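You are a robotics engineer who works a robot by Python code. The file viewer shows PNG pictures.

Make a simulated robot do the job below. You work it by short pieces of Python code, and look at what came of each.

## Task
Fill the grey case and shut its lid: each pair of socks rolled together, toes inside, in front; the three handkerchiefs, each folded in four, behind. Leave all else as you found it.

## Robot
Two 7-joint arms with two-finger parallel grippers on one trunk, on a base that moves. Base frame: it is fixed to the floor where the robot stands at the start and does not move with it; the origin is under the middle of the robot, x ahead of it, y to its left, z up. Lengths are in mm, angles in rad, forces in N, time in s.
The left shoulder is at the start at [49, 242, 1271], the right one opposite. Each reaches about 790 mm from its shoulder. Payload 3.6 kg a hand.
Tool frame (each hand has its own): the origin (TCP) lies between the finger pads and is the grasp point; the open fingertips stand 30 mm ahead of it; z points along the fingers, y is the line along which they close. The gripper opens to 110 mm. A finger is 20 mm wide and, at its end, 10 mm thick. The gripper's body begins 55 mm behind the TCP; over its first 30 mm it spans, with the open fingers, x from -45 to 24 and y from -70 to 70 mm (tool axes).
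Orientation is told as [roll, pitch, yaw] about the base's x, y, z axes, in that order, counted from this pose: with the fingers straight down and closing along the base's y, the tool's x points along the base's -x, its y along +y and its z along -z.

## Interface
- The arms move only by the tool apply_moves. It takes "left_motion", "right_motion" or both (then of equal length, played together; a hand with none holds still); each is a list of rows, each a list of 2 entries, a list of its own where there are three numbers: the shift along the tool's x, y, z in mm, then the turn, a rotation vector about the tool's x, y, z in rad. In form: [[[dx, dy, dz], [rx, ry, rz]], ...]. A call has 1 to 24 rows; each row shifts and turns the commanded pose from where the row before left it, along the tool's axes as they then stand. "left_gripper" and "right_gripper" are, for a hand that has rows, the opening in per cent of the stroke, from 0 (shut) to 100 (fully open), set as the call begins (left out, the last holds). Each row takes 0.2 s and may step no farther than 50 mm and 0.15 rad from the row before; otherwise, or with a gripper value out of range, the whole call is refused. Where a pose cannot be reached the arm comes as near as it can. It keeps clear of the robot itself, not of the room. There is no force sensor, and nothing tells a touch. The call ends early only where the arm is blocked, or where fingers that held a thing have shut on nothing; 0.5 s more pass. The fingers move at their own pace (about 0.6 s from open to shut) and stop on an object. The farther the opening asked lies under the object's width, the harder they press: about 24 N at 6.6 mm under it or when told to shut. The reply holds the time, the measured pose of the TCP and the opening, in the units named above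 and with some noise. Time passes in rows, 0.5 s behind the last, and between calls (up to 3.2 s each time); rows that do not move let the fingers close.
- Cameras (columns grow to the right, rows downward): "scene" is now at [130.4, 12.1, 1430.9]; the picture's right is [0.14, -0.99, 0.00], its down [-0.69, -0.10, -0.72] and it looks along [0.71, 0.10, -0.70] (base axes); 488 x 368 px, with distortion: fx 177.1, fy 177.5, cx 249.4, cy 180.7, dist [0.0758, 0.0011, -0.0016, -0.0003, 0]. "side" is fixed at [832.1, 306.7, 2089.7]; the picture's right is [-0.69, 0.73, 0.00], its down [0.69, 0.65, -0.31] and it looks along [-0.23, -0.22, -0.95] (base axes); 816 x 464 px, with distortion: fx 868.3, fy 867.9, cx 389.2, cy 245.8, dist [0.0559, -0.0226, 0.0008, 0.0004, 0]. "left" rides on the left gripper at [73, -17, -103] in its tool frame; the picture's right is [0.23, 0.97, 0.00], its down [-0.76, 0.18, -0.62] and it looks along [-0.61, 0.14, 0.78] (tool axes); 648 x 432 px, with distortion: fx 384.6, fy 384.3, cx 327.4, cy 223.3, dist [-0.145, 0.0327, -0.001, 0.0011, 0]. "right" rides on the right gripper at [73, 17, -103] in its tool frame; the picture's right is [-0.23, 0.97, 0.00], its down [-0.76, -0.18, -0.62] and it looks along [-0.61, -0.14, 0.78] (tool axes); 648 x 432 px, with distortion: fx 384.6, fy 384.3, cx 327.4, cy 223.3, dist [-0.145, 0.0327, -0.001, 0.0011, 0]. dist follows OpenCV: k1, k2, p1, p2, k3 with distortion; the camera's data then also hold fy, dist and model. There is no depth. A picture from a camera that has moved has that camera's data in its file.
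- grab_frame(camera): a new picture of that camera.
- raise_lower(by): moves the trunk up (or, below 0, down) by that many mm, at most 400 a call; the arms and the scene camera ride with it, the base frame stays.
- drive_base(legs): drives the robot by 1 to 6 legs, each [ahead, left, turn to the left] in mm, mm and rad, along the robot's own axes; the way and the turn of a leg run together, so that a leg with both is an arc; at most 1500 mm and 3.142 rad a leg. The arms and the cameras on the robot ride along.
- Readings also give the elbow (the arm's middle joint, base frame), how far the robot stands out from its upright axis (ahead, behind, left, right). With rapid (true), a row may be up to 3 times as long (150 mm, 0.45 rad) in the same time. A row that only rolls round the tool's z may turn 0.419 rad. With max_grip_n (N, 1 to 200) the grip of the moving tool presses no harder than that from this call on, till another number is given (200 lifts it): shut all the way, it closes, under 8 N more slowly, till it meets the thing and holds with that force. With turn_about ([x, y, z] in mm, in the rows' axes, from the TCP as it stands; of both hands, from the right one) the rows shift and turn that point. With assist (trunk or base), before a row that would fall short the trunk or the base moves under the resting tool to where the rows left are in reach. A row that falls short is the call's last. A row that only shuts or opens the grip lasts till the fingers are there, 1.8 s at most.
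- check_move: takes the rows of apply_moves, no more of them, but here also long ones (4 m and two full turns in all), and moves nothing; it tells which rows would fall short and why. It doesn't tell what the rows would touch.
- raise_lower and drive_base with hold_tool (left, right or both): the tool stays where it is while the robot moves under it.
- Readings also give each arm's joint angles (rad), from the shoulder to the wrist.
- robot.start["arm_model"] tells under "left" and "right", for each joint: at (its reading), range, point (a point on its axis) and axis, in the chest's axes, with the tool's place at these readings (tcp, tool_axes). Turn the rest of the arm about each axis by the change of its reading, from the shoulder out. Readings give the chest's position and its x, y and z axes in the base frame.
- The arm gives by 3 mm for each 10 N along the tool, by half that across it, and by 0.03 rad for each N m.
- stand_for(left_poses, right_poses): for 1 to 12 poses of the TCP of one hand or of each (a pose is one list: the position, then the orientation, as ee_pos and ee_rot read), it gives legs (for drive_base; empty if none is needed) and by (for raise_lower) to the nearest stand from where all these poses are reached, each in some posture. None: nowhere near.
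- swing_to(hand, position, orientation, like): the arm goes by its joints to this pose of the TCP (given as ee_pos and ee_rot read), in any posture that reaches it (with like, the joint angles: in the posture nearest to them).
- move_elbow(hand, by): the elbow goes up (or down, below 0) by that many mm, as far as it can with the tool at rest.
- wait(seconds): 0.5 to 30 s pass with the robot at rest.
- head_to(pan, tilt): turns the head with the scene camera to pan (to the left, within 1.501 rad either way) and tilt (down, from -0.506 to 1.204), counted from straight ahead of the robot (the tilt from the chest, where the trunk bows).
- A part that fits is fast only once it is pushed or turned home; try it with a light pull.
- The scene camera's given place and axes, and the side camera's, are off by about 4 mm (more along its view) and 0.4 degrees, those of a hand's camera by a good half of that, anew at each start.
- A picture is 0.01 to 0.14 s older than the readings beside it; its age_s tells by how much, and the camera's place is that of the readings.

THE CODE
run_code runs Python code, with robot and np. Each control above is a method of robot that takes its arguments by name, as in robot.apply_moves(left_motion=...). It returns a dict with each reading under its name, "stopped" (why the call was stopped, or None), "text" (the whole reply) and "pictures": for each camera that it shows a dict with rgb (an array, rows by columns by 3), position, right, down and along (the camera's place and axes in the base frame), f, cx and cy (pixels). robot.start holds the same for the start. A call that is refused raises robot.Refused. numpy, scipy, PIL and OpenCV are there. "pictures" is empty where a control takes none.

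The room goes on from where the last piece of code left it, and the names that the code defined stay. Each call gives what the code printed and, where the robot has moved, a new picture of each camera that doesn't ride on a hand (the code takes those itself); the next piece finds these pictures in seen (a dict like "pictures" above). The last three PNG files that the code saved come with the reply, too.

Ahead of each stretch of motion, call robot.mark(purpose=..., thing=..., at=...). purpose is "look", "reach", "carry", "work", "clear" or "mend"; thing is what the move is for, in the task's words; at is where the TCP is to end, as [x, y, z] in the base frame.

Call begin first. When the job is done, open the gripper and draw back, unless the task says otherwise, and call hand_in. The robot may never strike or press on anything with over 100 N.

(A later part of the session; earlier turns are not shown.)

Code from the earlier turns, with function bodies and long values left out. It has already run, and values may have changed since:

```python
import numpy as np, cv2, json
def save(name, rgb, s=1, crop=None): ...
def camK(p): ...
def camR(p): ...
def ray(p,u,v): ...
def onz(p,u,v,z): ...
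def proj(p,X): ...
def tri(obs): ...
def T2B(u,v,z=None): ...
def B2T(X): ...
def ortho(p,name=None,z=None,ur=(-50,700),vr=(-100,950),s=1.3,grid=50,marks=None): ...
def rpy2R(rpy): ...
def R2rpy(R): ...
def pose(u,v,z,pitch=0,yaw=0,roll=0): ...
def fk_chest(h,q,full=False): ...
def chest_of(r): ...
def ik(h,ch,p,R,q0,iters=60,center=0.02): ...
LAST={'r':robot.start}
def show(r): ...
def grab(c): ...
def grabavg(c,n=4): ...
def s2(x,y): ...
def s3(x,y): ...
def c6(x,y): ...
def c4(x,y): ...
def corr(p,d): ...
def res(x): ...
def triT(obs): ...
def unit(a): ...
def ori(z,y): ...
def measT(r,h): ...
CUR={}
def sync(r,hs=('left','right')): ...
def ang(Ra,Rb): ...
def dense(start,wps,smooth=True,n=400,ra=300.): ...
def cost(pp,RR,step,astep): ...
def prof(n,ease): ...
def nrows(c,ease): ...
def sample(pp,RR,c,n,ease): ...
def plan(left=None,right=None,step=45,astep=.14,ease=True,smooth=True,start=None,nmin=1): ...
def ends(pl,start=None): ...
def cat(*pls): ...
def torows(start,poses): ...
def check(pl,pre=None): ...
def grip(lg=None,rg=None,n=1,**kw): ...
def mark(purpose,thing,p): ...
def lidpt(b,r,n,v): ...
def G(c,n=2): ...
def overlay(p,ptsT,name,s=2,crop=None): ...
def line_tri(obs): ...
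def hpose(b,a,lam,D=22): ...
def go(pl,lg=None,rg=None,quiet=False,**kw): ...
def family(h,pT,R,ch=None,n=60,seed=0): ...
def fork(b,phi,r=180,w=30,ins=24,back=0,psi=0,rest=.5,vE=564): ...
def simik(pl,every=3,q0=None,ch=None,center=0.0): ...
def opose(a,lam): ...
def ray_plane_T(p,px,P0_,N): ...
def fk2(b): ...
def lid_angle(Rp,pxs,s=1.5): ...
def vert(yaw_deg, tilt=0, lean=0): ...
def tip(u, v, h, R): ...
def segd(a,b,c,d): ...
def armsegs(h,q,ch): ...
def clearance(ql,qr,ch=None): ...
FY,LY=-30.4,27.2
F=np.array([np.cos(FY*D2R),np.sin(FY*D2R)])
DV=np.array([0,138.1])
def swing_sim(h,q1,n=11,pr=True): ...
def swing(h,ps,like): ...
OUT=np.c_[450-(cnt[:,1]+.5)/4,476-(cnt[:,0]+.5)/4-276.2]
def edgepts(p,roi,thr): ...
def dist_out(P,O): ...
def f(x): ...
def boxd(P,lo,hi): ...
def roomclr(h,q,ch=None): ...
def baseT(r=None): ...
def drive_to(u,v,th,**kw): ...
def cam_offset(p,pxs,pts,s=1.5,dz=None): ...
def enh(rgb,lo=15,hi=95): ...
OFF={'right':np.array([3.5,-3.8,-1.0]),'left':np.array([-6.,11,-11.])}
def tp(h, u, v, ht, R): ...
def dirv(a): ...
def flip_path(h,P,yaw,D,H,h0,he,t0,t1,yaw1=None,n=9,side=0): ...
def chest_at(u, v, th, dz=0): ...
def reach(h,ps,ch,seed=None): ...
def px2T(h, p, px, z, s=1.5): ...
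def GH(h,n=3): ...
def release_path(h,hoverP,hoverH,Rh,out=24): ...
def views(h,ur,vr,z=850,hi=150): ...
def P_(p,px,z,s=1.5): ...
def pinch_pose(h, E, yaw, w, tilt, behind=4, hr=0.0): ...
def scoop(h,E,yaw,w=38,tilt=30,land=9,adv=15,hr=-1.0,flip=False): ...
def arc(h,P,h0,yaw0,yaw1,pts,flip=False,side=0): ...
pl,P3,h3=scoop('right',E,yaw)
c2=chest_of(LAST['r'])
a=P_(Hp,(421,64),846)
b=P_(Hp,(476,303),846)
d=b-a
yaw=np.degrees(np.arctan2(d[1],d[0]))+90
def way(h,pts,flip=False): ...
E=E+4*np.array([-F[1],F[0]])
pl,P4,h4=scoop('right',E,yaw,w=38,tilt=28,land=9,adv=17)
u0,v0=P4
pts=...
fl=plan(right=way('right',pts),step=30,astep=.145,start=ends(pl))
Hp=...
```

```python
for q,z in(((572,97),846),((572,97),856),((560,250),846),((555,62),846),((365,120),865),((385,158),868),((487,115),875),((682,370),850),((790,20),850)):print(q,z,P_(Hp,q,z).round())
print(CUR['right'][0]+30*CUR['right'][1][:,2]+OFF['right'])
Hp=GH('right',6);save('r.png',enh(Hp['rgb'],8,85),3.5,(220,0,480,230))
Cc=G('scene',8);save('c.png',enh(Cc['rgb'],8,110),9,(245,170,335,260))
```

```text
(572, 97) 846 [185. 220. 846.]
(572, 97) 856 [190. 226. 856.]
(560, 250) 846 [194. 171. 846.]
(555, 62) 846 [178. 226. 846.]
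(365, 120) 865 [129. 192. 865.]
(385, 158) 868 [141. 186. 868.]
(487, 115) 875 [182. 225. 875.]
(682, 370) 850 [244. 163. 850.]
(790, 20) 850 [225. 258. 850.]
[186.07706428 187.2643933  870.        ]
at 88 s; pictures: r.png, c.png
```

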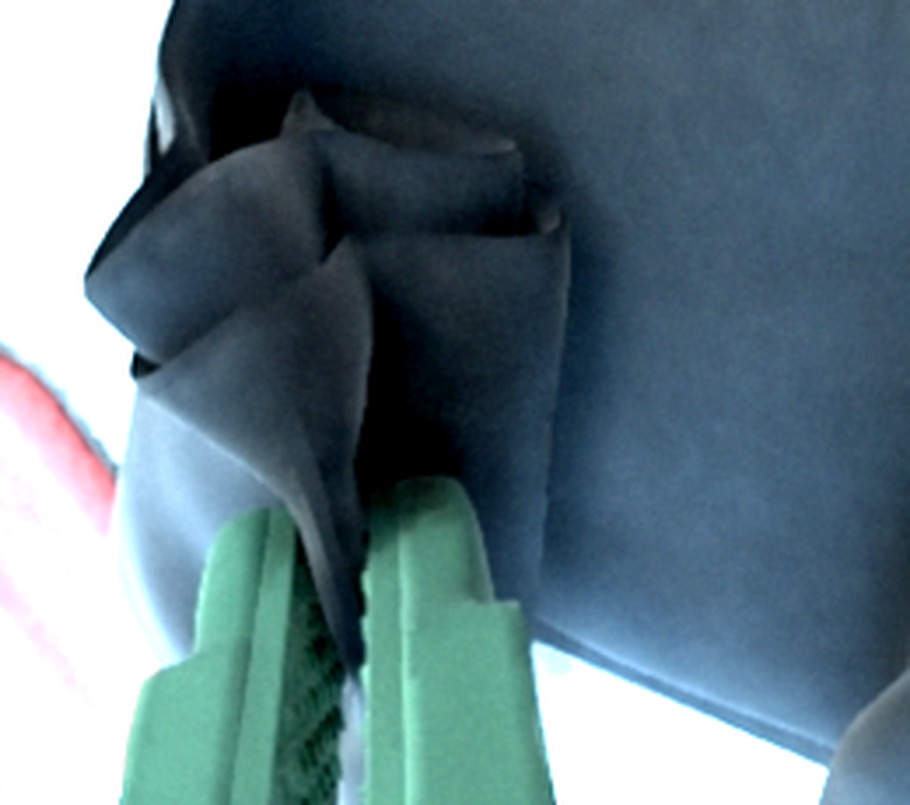

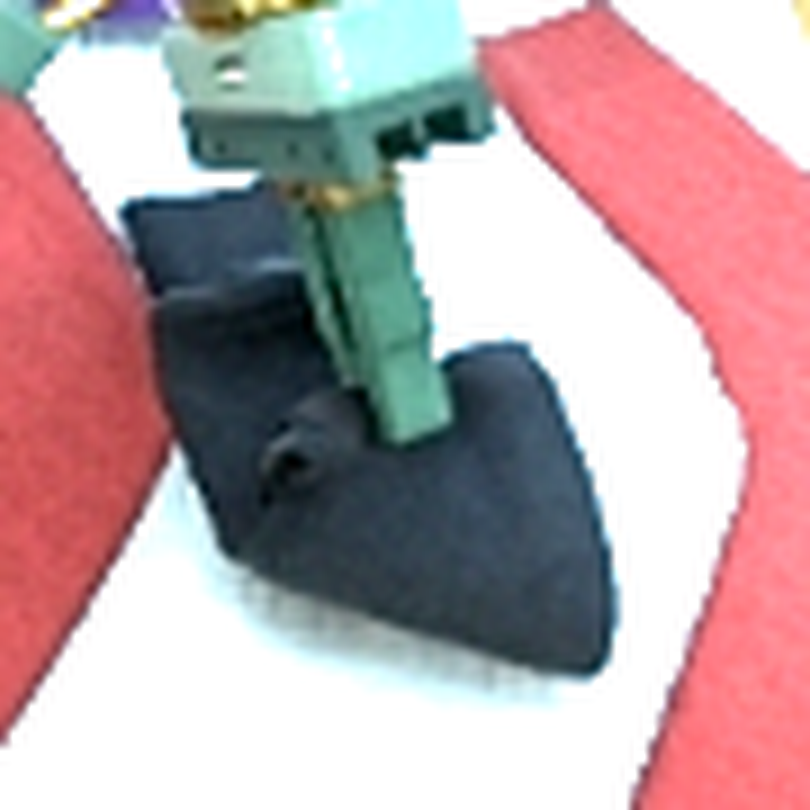

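```python
pts=[(192,190,46,25,-38),(210,196,46,23,-36),(222,200,31,21,-37)]
fl=plan(right=way('right',pts),step=18,astep=.145)
if 'every row' in check(fl):
    go(fl);Ss,Hp=views('right',(40,400),(70,350),hi=110)
```

```text
check: every row is in reach
t=89.0 stopped=None
l: T[ 115.9  591.1 1030. ] z[-0. -0. -1.] y[-0.99 -0.17  0.  ] open 49.8 q[ 2.03  1.38 -1.44  2.3  -2.11  2.28 -1.17] elb[ -44.7  820.9 1142.8]
r: T[236.1 210.1 894.3] z[-0.56 -0.21 -0.8 ] y[ 0.75  0.28 -0.6 ] open 6.0 q[ 1.84 -0.28 -2.31  0.52 -1.7   2.45 -2.32] elb[  91.   121.9 1113.9]
at 91 s; pictures: scene, side, o.png, r.png
```

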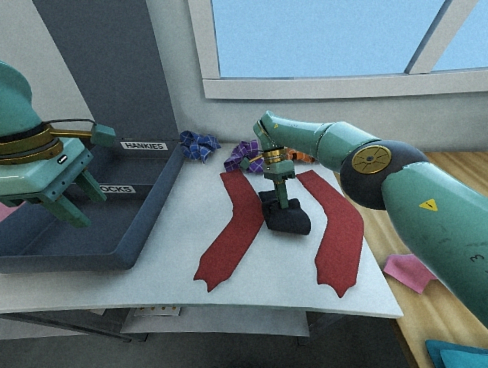

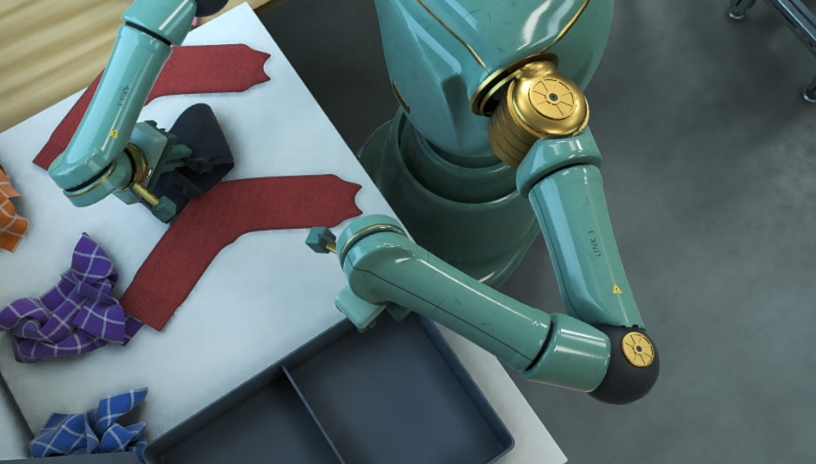

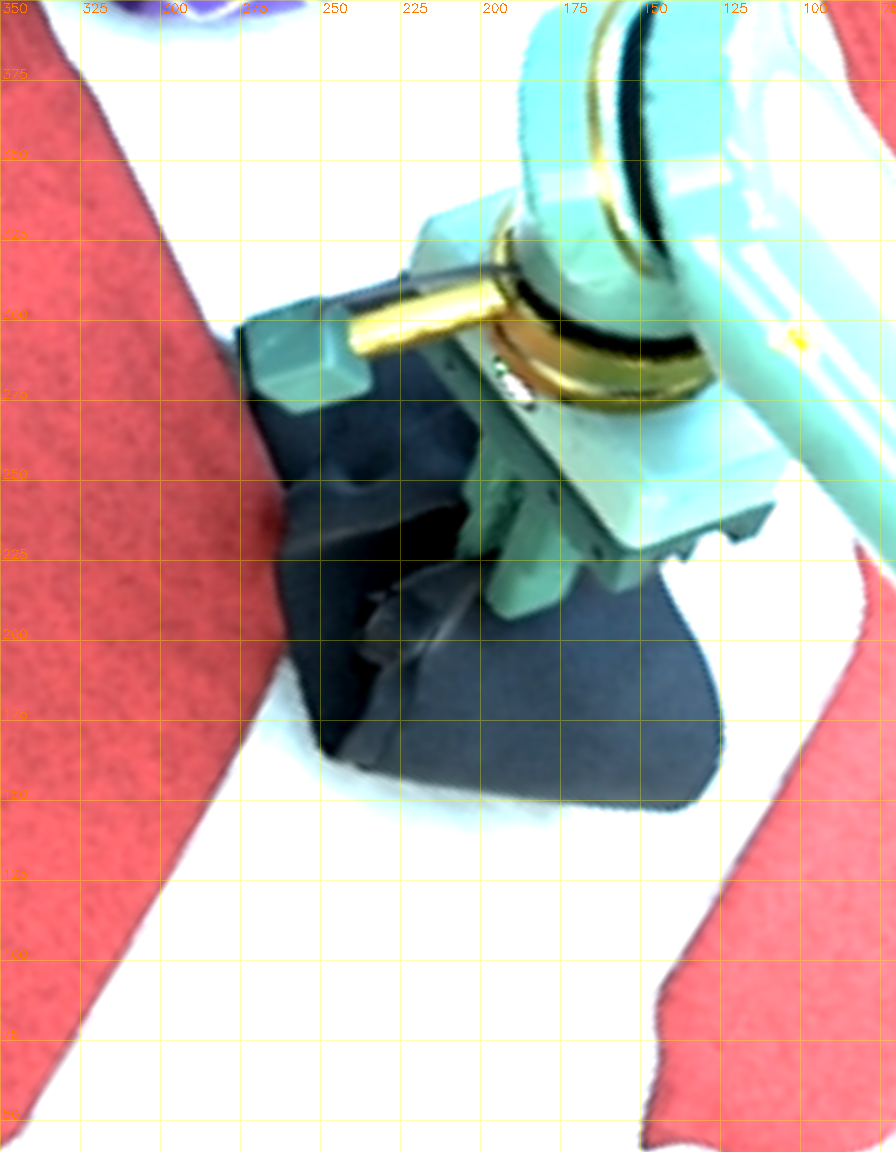

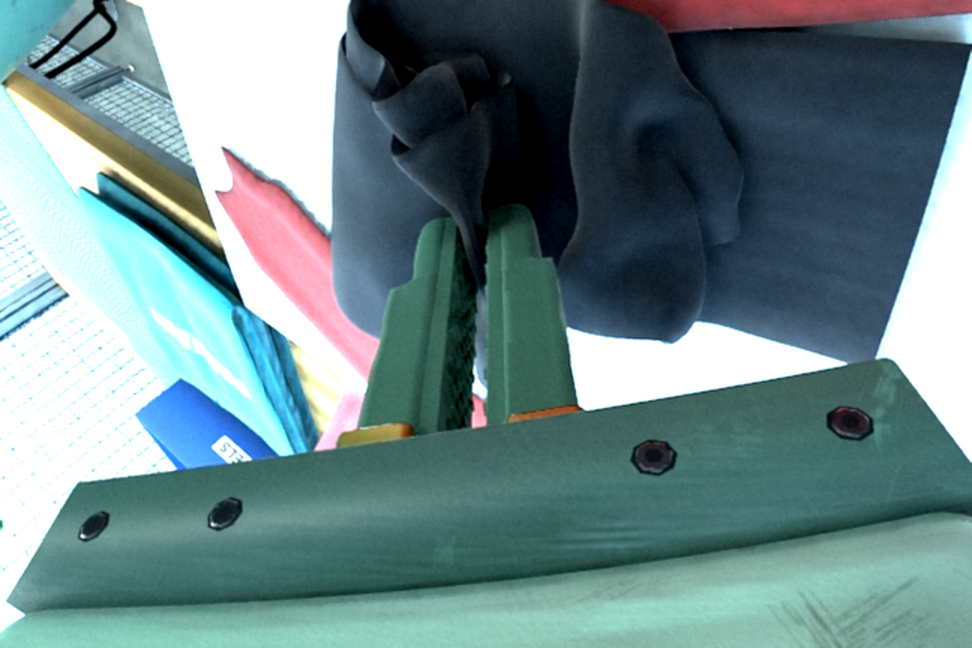

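```python
go({'right':way('right',[(221,199,23,21,-37)])},quiet=True)
E=np.array([156.,198.])
pl=plan(right=release_path('right',E-6*dirv(0),62,vert(2,22),out=30),step=35,astep=.145)
if 'every row' in check(pl):
    go(pl,rg=20);Ss,Hp=views('right',(40,400),(70,350),hi=120)
```

```text
check: every row is in reach
t=95.0 stopped=None
l: T[ 115.9  591.3 1029.9] z[-0. -0. -1.] y[-0.99 -0.17  0.  ] open 49.8 q[ 2.03  1.38 -1.44  2.3  -2.11  2.28 -1.17] elb[ -44.7  820.5 1142. ]
r: T[136.3 201.2 928.4] z[ 0.38  0.01 -0.93] y[0.93 0.04 0.38] open 20.0 q[ 2.16  0.37 -1.97  2.24 -2.26  1.43 -0.2 ] elb[  59.4  -68.1 1217.9]
at 95 s; pictures: scene, side, o.png, r.png
```

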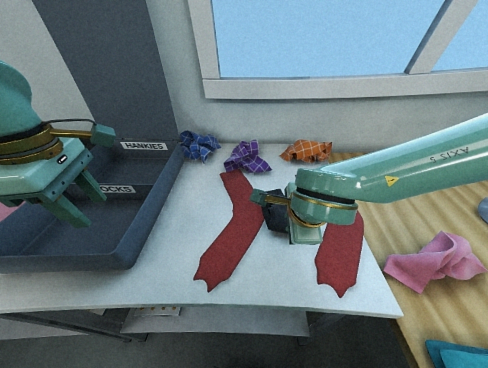

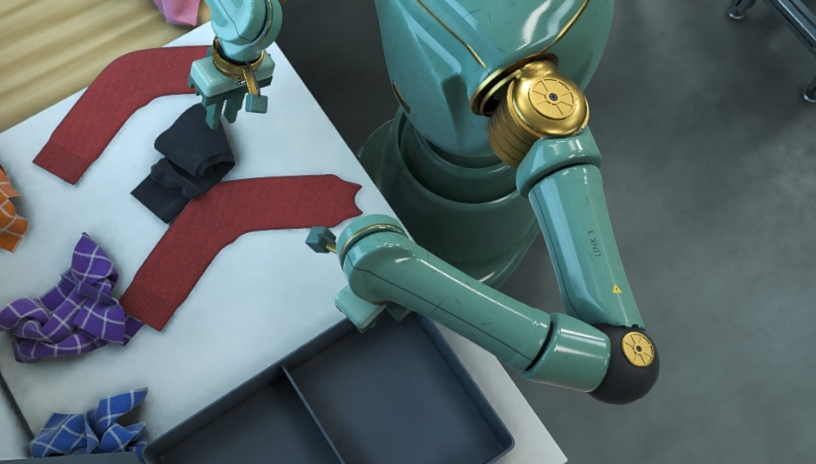

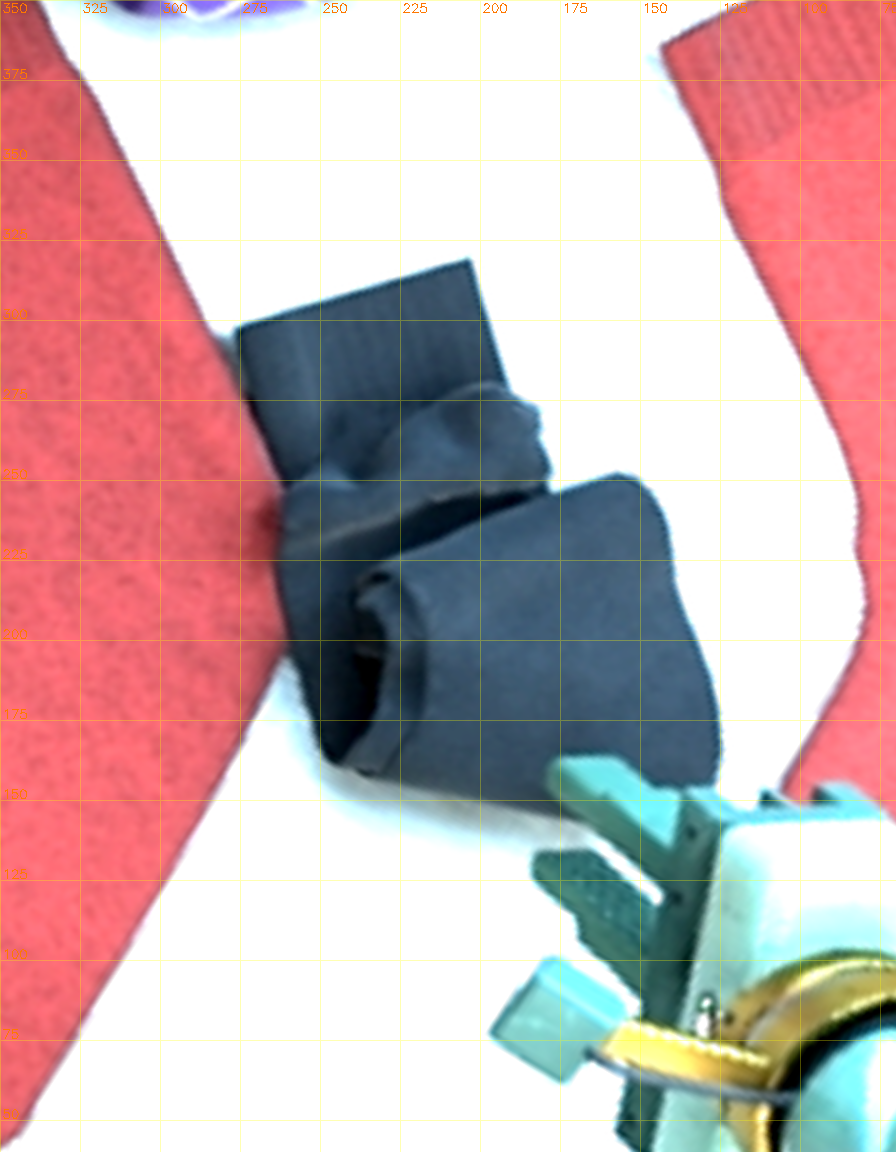

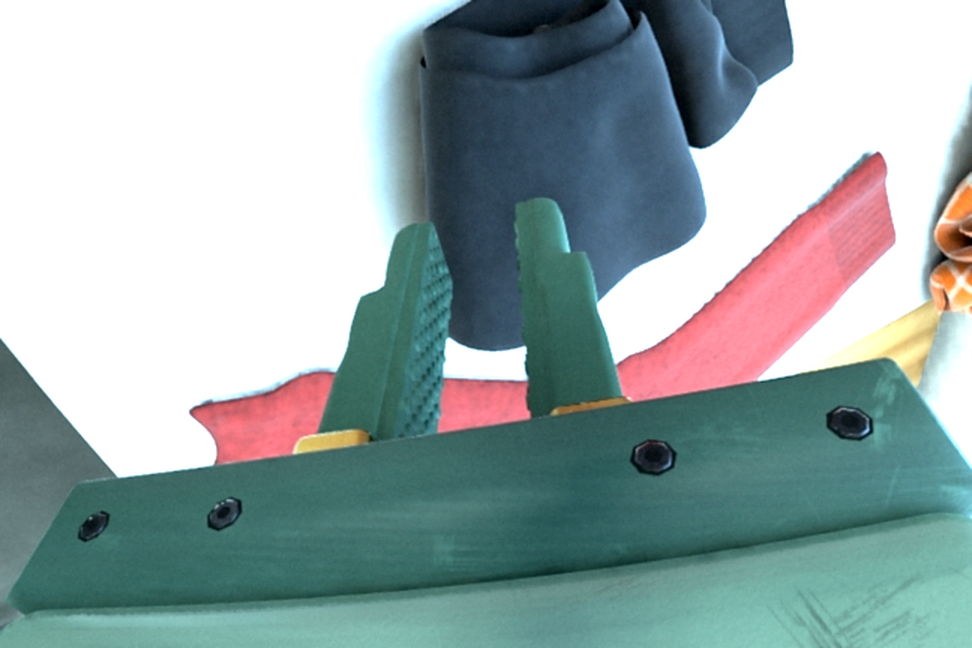

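```python
a=P_(Hp,(420,62),850);b=P_(Hp,(449,330),850);print(a.round(),b.round())
d=b-a;yaw=np.degrees(np.arctan2(d[1],d[0]))+90;E=a[:2]+unit(d[:2])*44;print(E,yaw)
pl,P5,h5=scoop('right',E,yaw+4,w=42,tilt=28,land=9,adv=17)
u0,v0=P5;print(P5,h5)
pts=[(u0-25,v0-9,22,0,24),(114,v0-26,28,4,18),(130,v0-24,55,10,4),(168,v0-16,66,17,-12),(204,v0-4,56,24,-26),(226,v0+4,34,29,-34)]
fl=plan(right=way('right',pts),step=30,astep=.145,start=ends(pl));print(len(fl['right']))
mark('reach','black socks',pl['right'][-1][0])
if 'every row' in check(cat(pl,fl)):
    go(pl,rg=42)
    mark('work','black socks',fl['right'][-1][0])
    grip(rg=0)
    Hp=GH('right');save('r2.png',enh(Hp['rgb'],12,130),1.5)
    if LAST['r']['right_opening']>5:
        go(fl);Ss,Hp=views('right',(40,400),(70,350),hi=110)
```

```text
[155. 237. 850.] [141. 141. 850.]
[148.77296961 193.96153702] -8.77775247606533
[175.22264327 191.75083816] 12.145203758004943
11
check: every row is in reach
t=96.5 stopped=None
l: T[ 115.8  591.3 1029.9] z[-0. -0. -1.] y[-0.99 -0.17  0.  ] open 49.8 q[ 2.03  1.38 -1.44  2.3  -2.11  2.28 -1.17] elb[ -44.7  820.5 1142. ]
r: T[158.3 196.5 877.6] z[ 0.47 -0.04 -0.88] y[ 0.88 -0.07  0.47] open 42.0 q[ 2.06  0.3  -2.09  2.18 -2.52  1.45  0.02] elb[  75.4  -49.7 1186. ]
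t=97.0 stopped=None
l: T[ 115.8  591.3 1030. ] z[-0. -0. -1.] y[-0.99 -0.17  0.  ] open 49.8 q[ 2.03  1.38 -1.44  2.3  -2.11  2.28 -1.17] elb[ -44.7  820.5 1142. ]
r: T[159.1 196.6 878.1] z[ 0.47 -0.04 -0.88] y[ 0.88 -0.07  0.47] open 5.8 q[ 2.06  0.3  -2.09  2.18 -2.52  1.45  0.02] elb[  75.4  -49.7 1186. ]
t=100.4 stopped=None
l: T[ 116.   591.3 1029.8] z[-0. -0. -1.] y[-0.99 -0.17  0.  ] open 49.8 q[ 2.03  1.38 -1.44  2.3  -2.11  2.28 -1.17] elb[ -44.8  820.6 1143.2]
r: T[237.8 208.6 898.2] z[-0.49 -0.27 -0.83] y[ 0.73  0.4  -0.56] open 5.4 q[ 1.9  -0.24 -2.29  0.67 -1.64  2.29 -2.28] elb[  93.5  112.3 1134.9]
at 100 s; pictures: scene, side, r2.png, o.png, r.png
```

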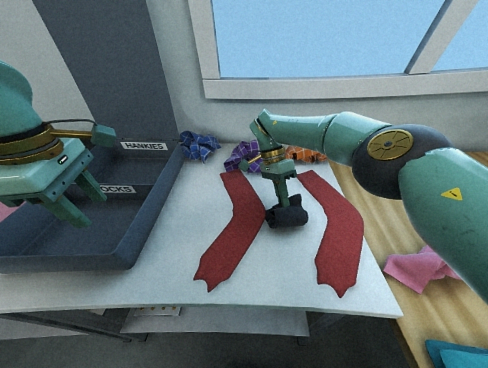

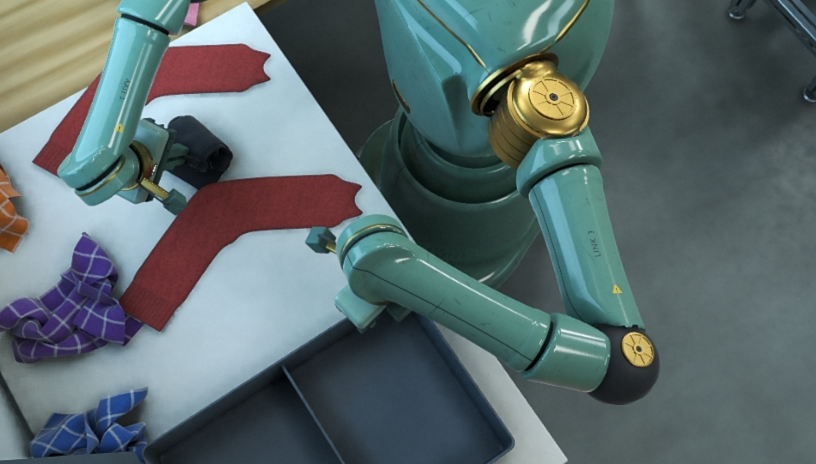

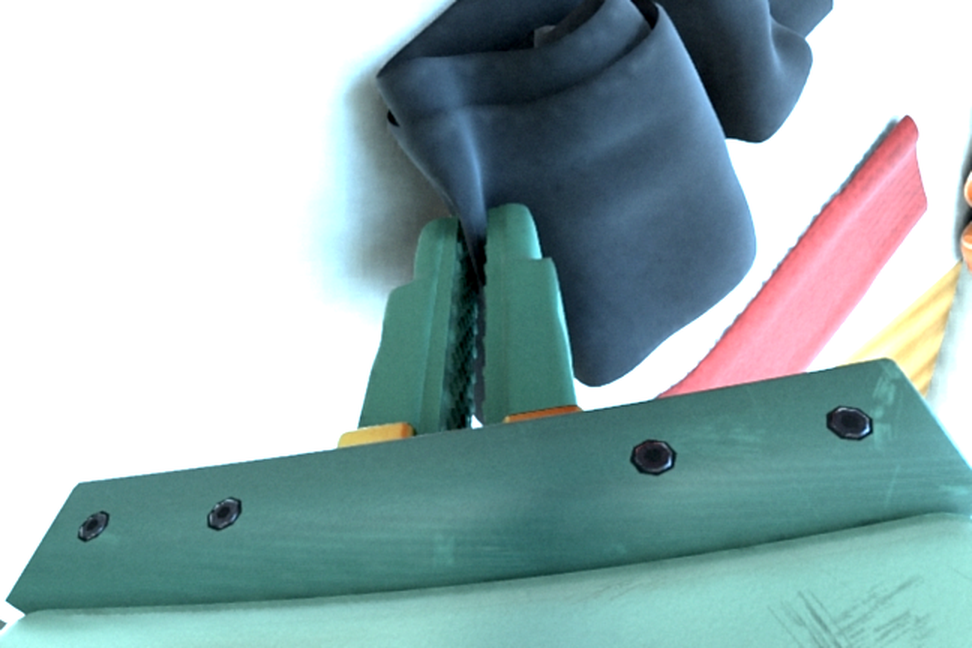

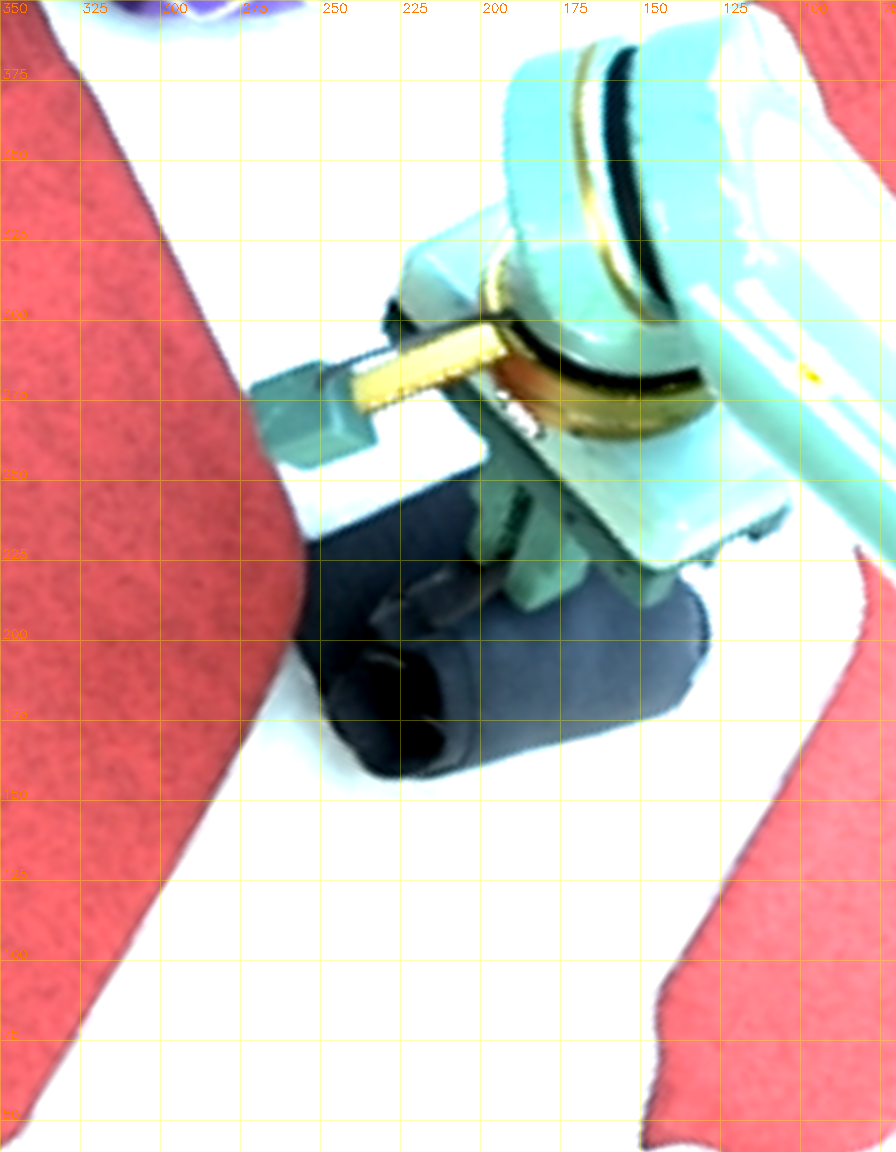

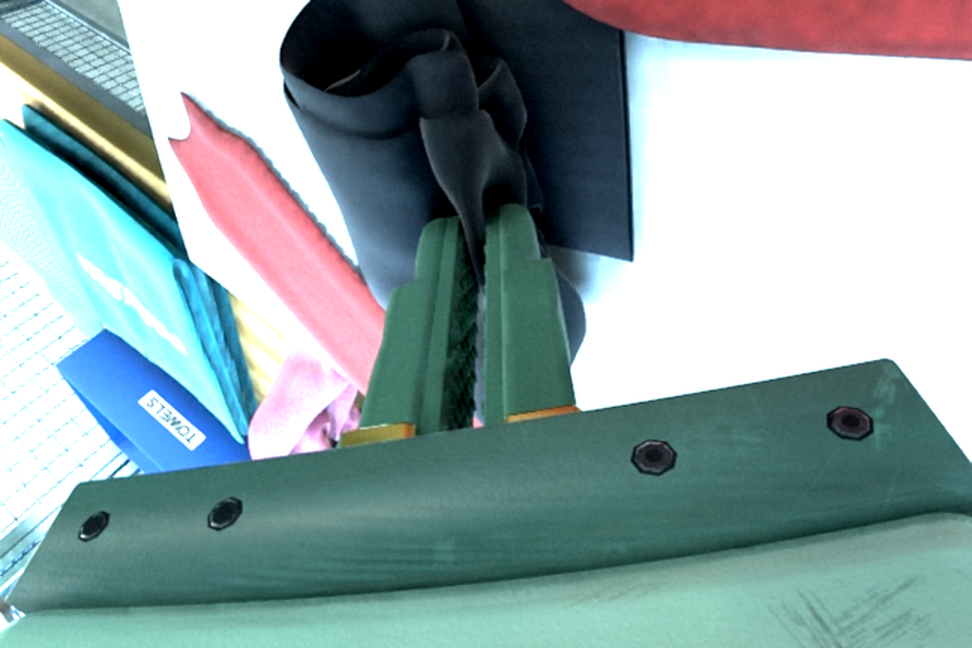

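```python
go({'right':way('right',[(229,198,27,29,-34)])},quiet=True)
p,R=CUR['right']
pl=plan(right=[(p-30*R[:,2],R),tp('right',270,180,90,vert(27,-15)),tp('right',300,70,125,vert(LY,0))],step=40)
mark('clear','black socks',pl['right'][-1][0])
if 'every row' in check(pl):
    go(pl,rg=20);Ss,Hp=views('right',(100,330),(100,320),z=860,hi=110)
    Cc=G('scene',8);save('c.png',enh(Cc['rgb'],8,110),9,(245,170,335,260))
```

```text
check: every row is in reach
t=103.8 stopped=None
l: T[ 116.1  591.4 1029.8] z[-0. -0. -1.] y[-0.99 -0.17  0.  ] open 49.8 q[ 2.03  1.38 -1.44  2.3  -2.11  2.28 -1.17] elb[ -44.8  820.6 1143.2]
r: T[297.5  74.3 994.7] z[ 0.01  0.   -1.  ] y[0.89 0.46 0.01] open 20.4 q[ 2.07  0.44 -1.83  1.3  -1.86  1.82 -1.92] elb[  56.4  -89.4 1193.9]
at 104 s; pictures: scene, side, o.png, r.png, c.png
```

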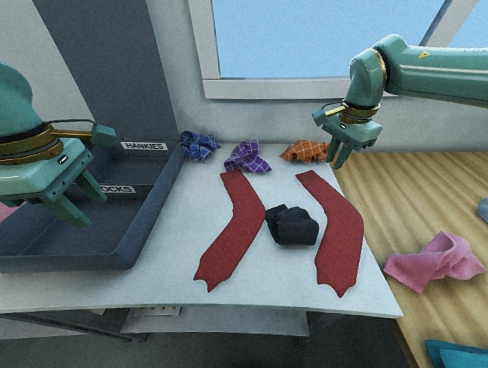

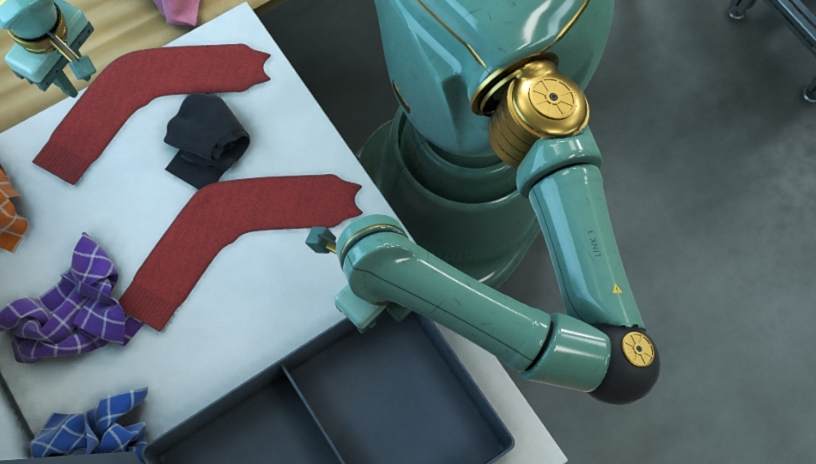

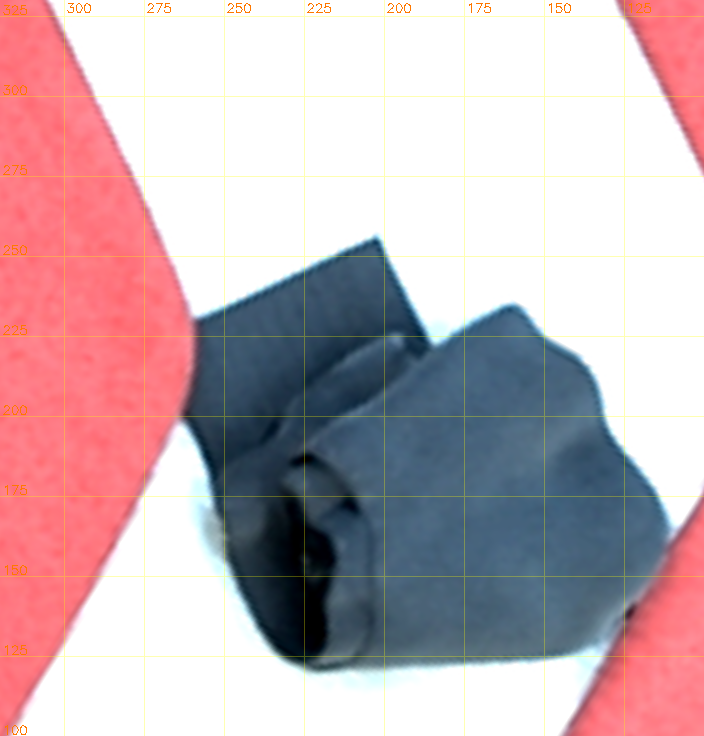

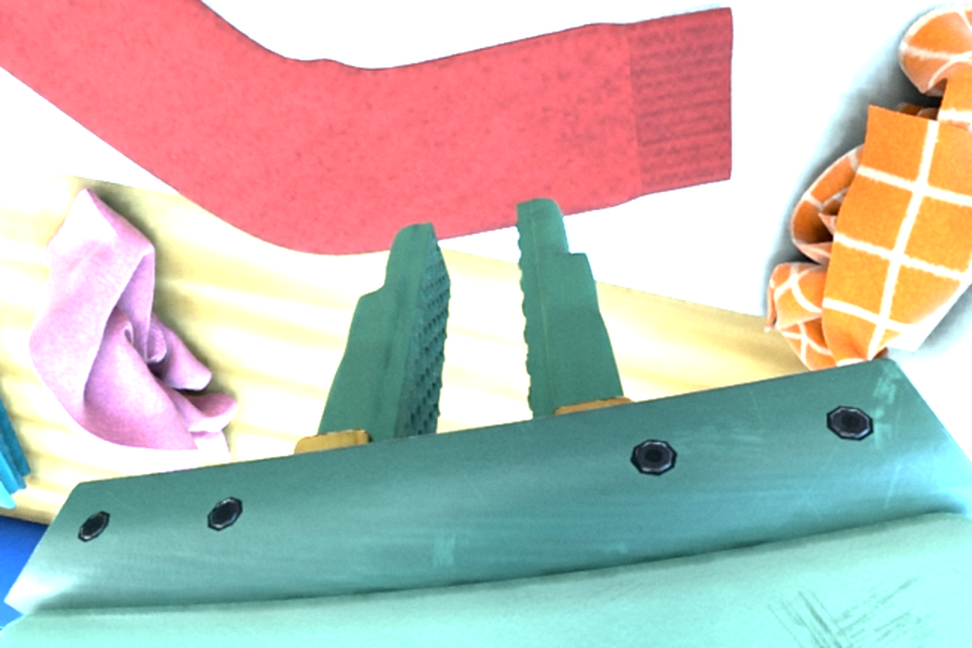

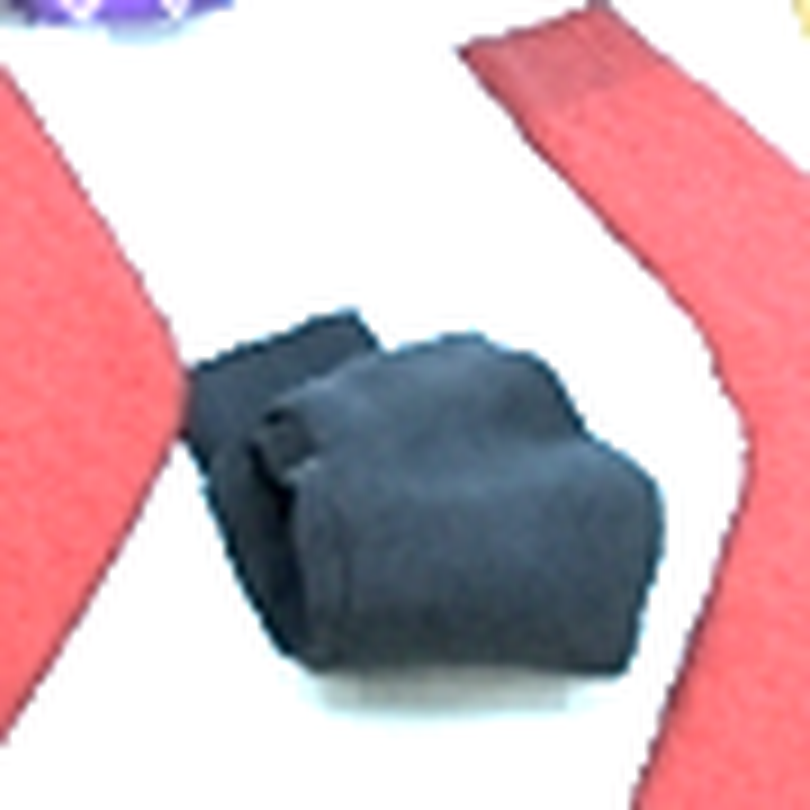

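```python
Ss=G('side',24);save('s.png',enh(Ss['rgb'],14,85),9,(150,80,265,195))
Cc=G('scene',24);save('c.png',enh(Cc['rgb'],8,70),14,(258,195,328,255))
```

```text
at 104 s; pictures: s.png, c.png
```

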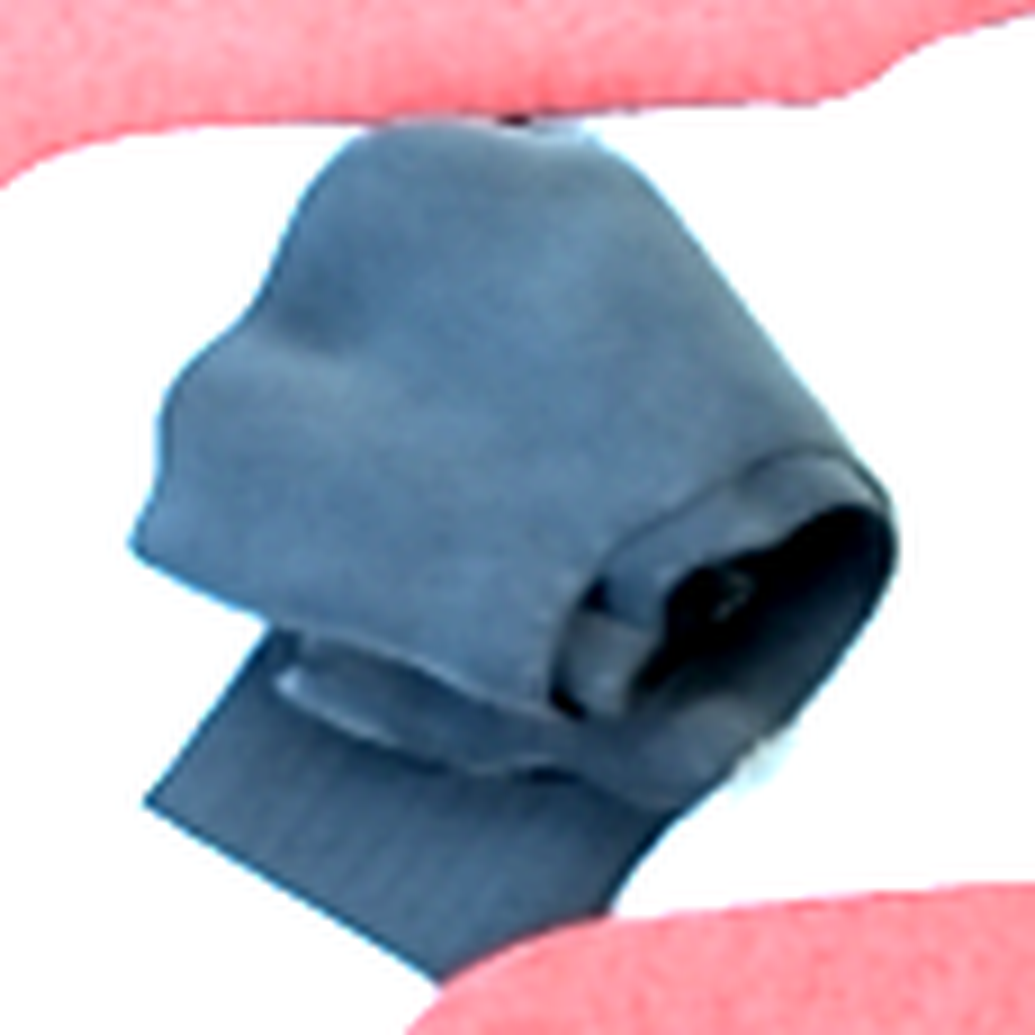

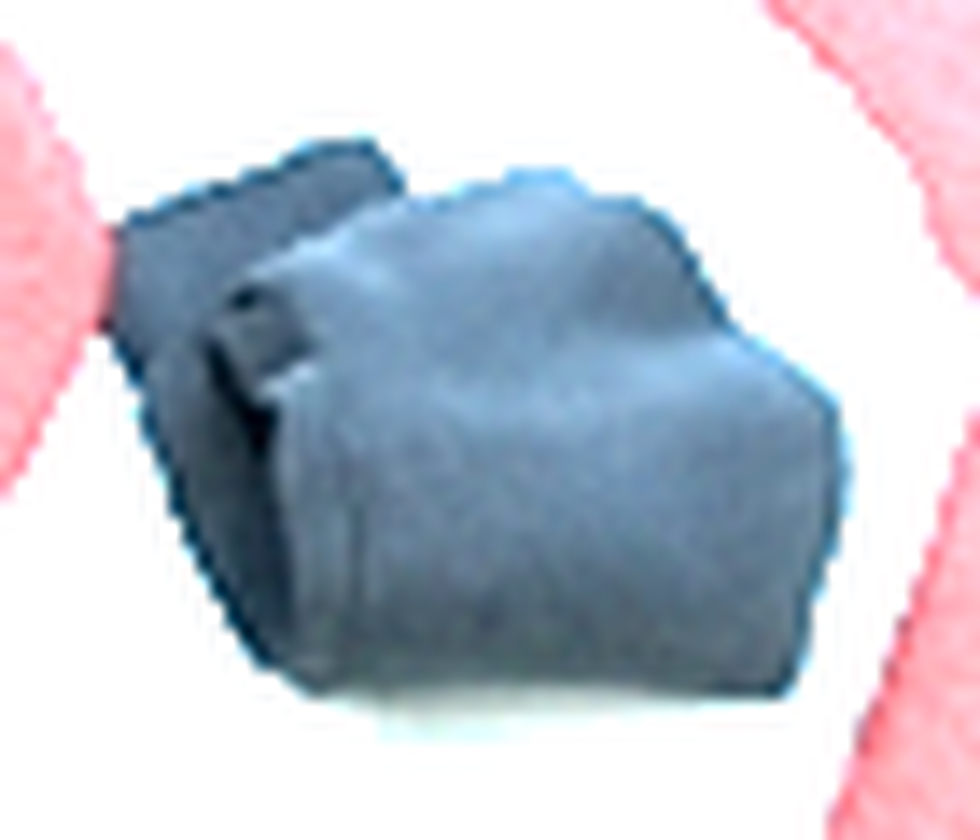

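```python
RC=np.array([170.,186.])
pl=plan(left=[tp('left',150,400,140,vert(192,-3)),tp('left',*RC,92,vert(195,-4))],right=[tp('right',325,15,130,vert(LY,0))])
mark('reach','black sock roll',tp('left',*RC,6,vert(195,-4))[0])
if 'every row' in check(pl):
    go(pl,lg=110,rg=34)
    Hp=GH('left',6);save('l.png',enh(Hp['rgb'],10,110),2)
    Se=dict(Hp);Se['rgb']=enh(Hp['rgb'],10,110);ortho(Se,'o.png',z=842,ur=(80,300),vr=(80,330),s=3.2,grid=25,marks=list(OUT+2*DV)[::2]+list(OUT)[::2])
```

```text
check: every row is in reach
t=106.5 stopped=None
l: T[174.3 174.2 970.5] z[ 0.07  0.02 -1.  ] y[-0.96 -0.26 -0.07] open 109.6 q[ 1.83 -0.03 -1.49  1.47 -2.3   2.07 -0.39] elb[ 144.3  458.3 1134.9]
r: T[322.9  18.6 999. ] z[ 0.  0. -1.] y[0.89 0.46 0.  ] open 34.4 q[ 2.07  0.46 -1.88  1.11 -1.85  1.85 -2.13] elb[  54.4  -94.2 1192.9]
at 107 s; pictures: scene, side, l.png, o.png
```

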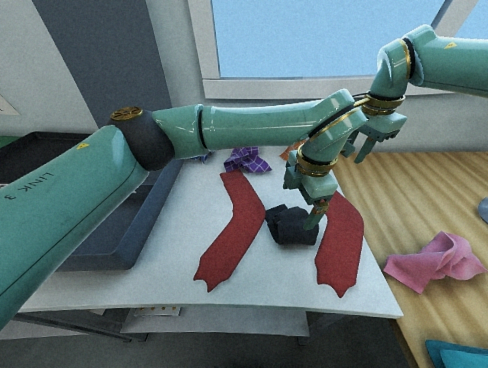

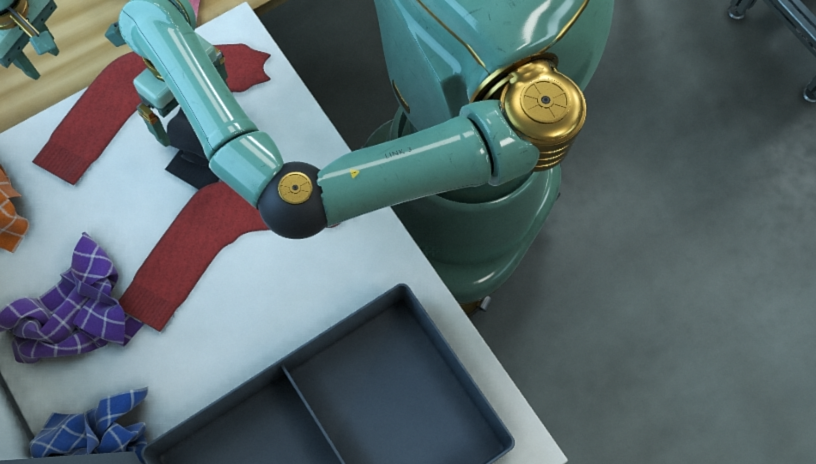

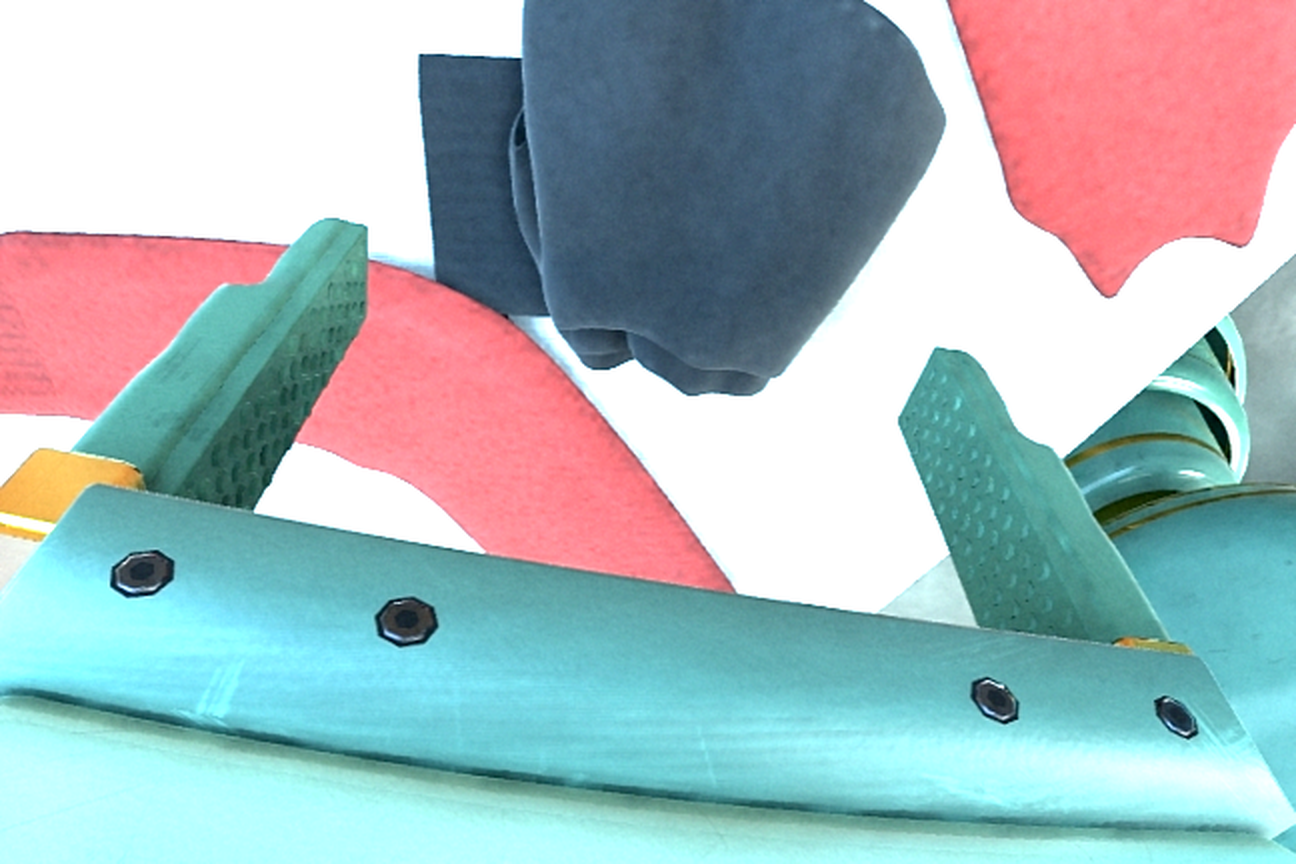

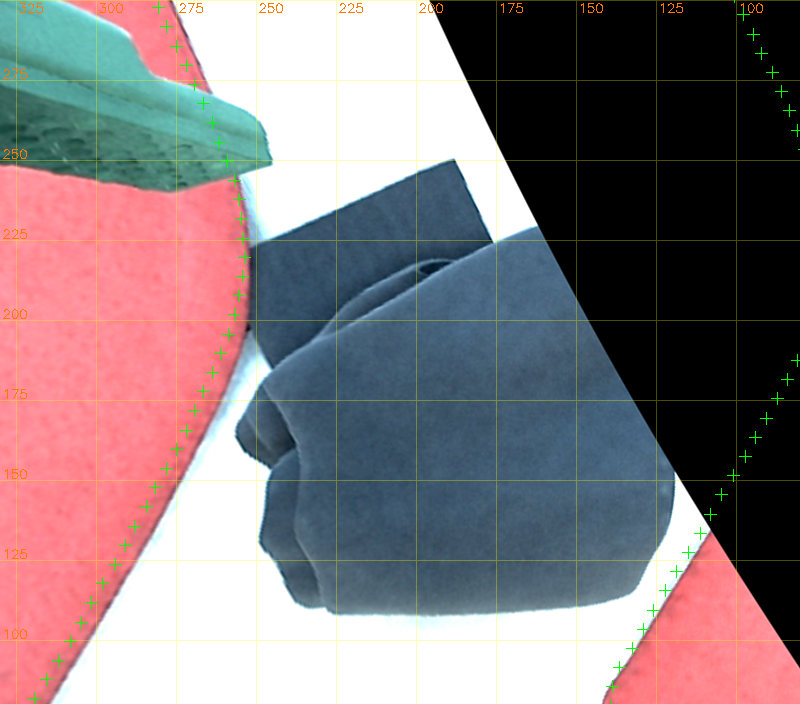

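```python
OFF['left']=np.array([-2.,14,-10.])
RC=np.array([167.,187.]);Rg=vert(195,-3)
pl=plan(left=[tp('left',*RC,50,Rg),tp('left',*RC,14,Rg)],step=30);pl['left']+=[tp('left',*RC,8,Rg)]
go(pl)
Hp=GH('left');save('l.png',enh(Hp['rgb'],10,120),1.5)
```

```text
t=108.5 stopped=None
l: T[168.1 173.3 886.3] z[ 0.05  0.01 -1.  ] y[-0.96 -0.26 -0.05] open 109.6 q[ 1.66 -0.02 -1.57  1.49 -2.37  1.92 -0.31] elb[ 143.6  461.3 1081. ]
r: T[322.8  18.7 999.2] z[ 0.  0. -1.] y[0.89 0.46 0.  ] open 34.4 q[ 2.07  0.46 -1.88  1.11 -1.85  1.85 -2.13] elb[  54.4  -94.2 1192.9]
at 109 s; pictures: scene, side, l.png
```

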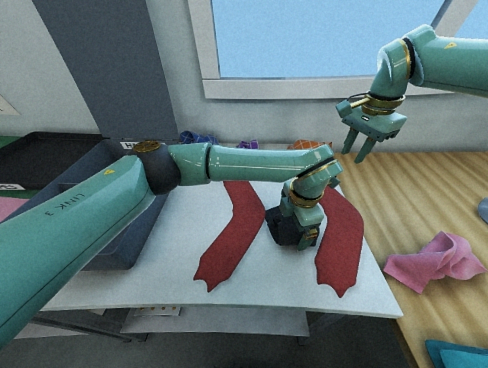

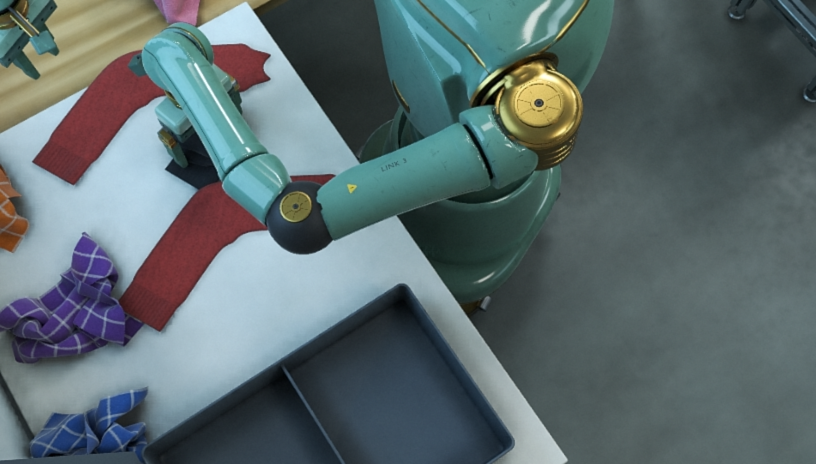

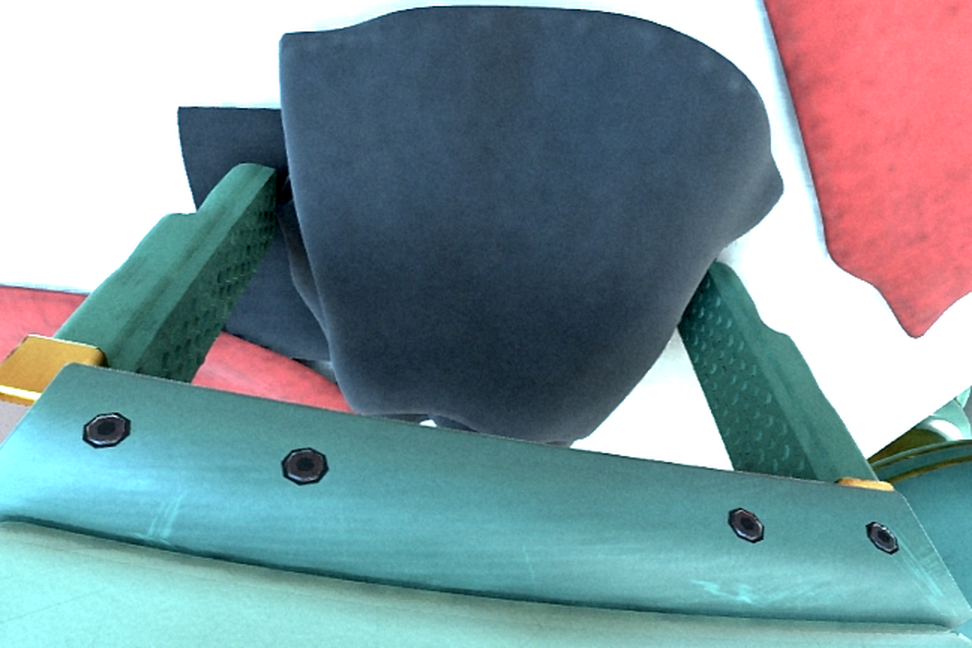

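```python
go({'left':[tp('left',*RC,8,Rg),tp('left',*RC,9,Rg),tp('left',*RC,11,Rg)]},lg=42,quiet=True)
Hp=GH('left');save('l.png',enh(Hp['rgb'],10,120),1.5)
Cc=G('scene',12);save('c.png',enh(Cc['rgb'],8,80),12,(258,190,333,260))
```

```text
at 111 s; pictures: scene, side, l.png, c.png
```

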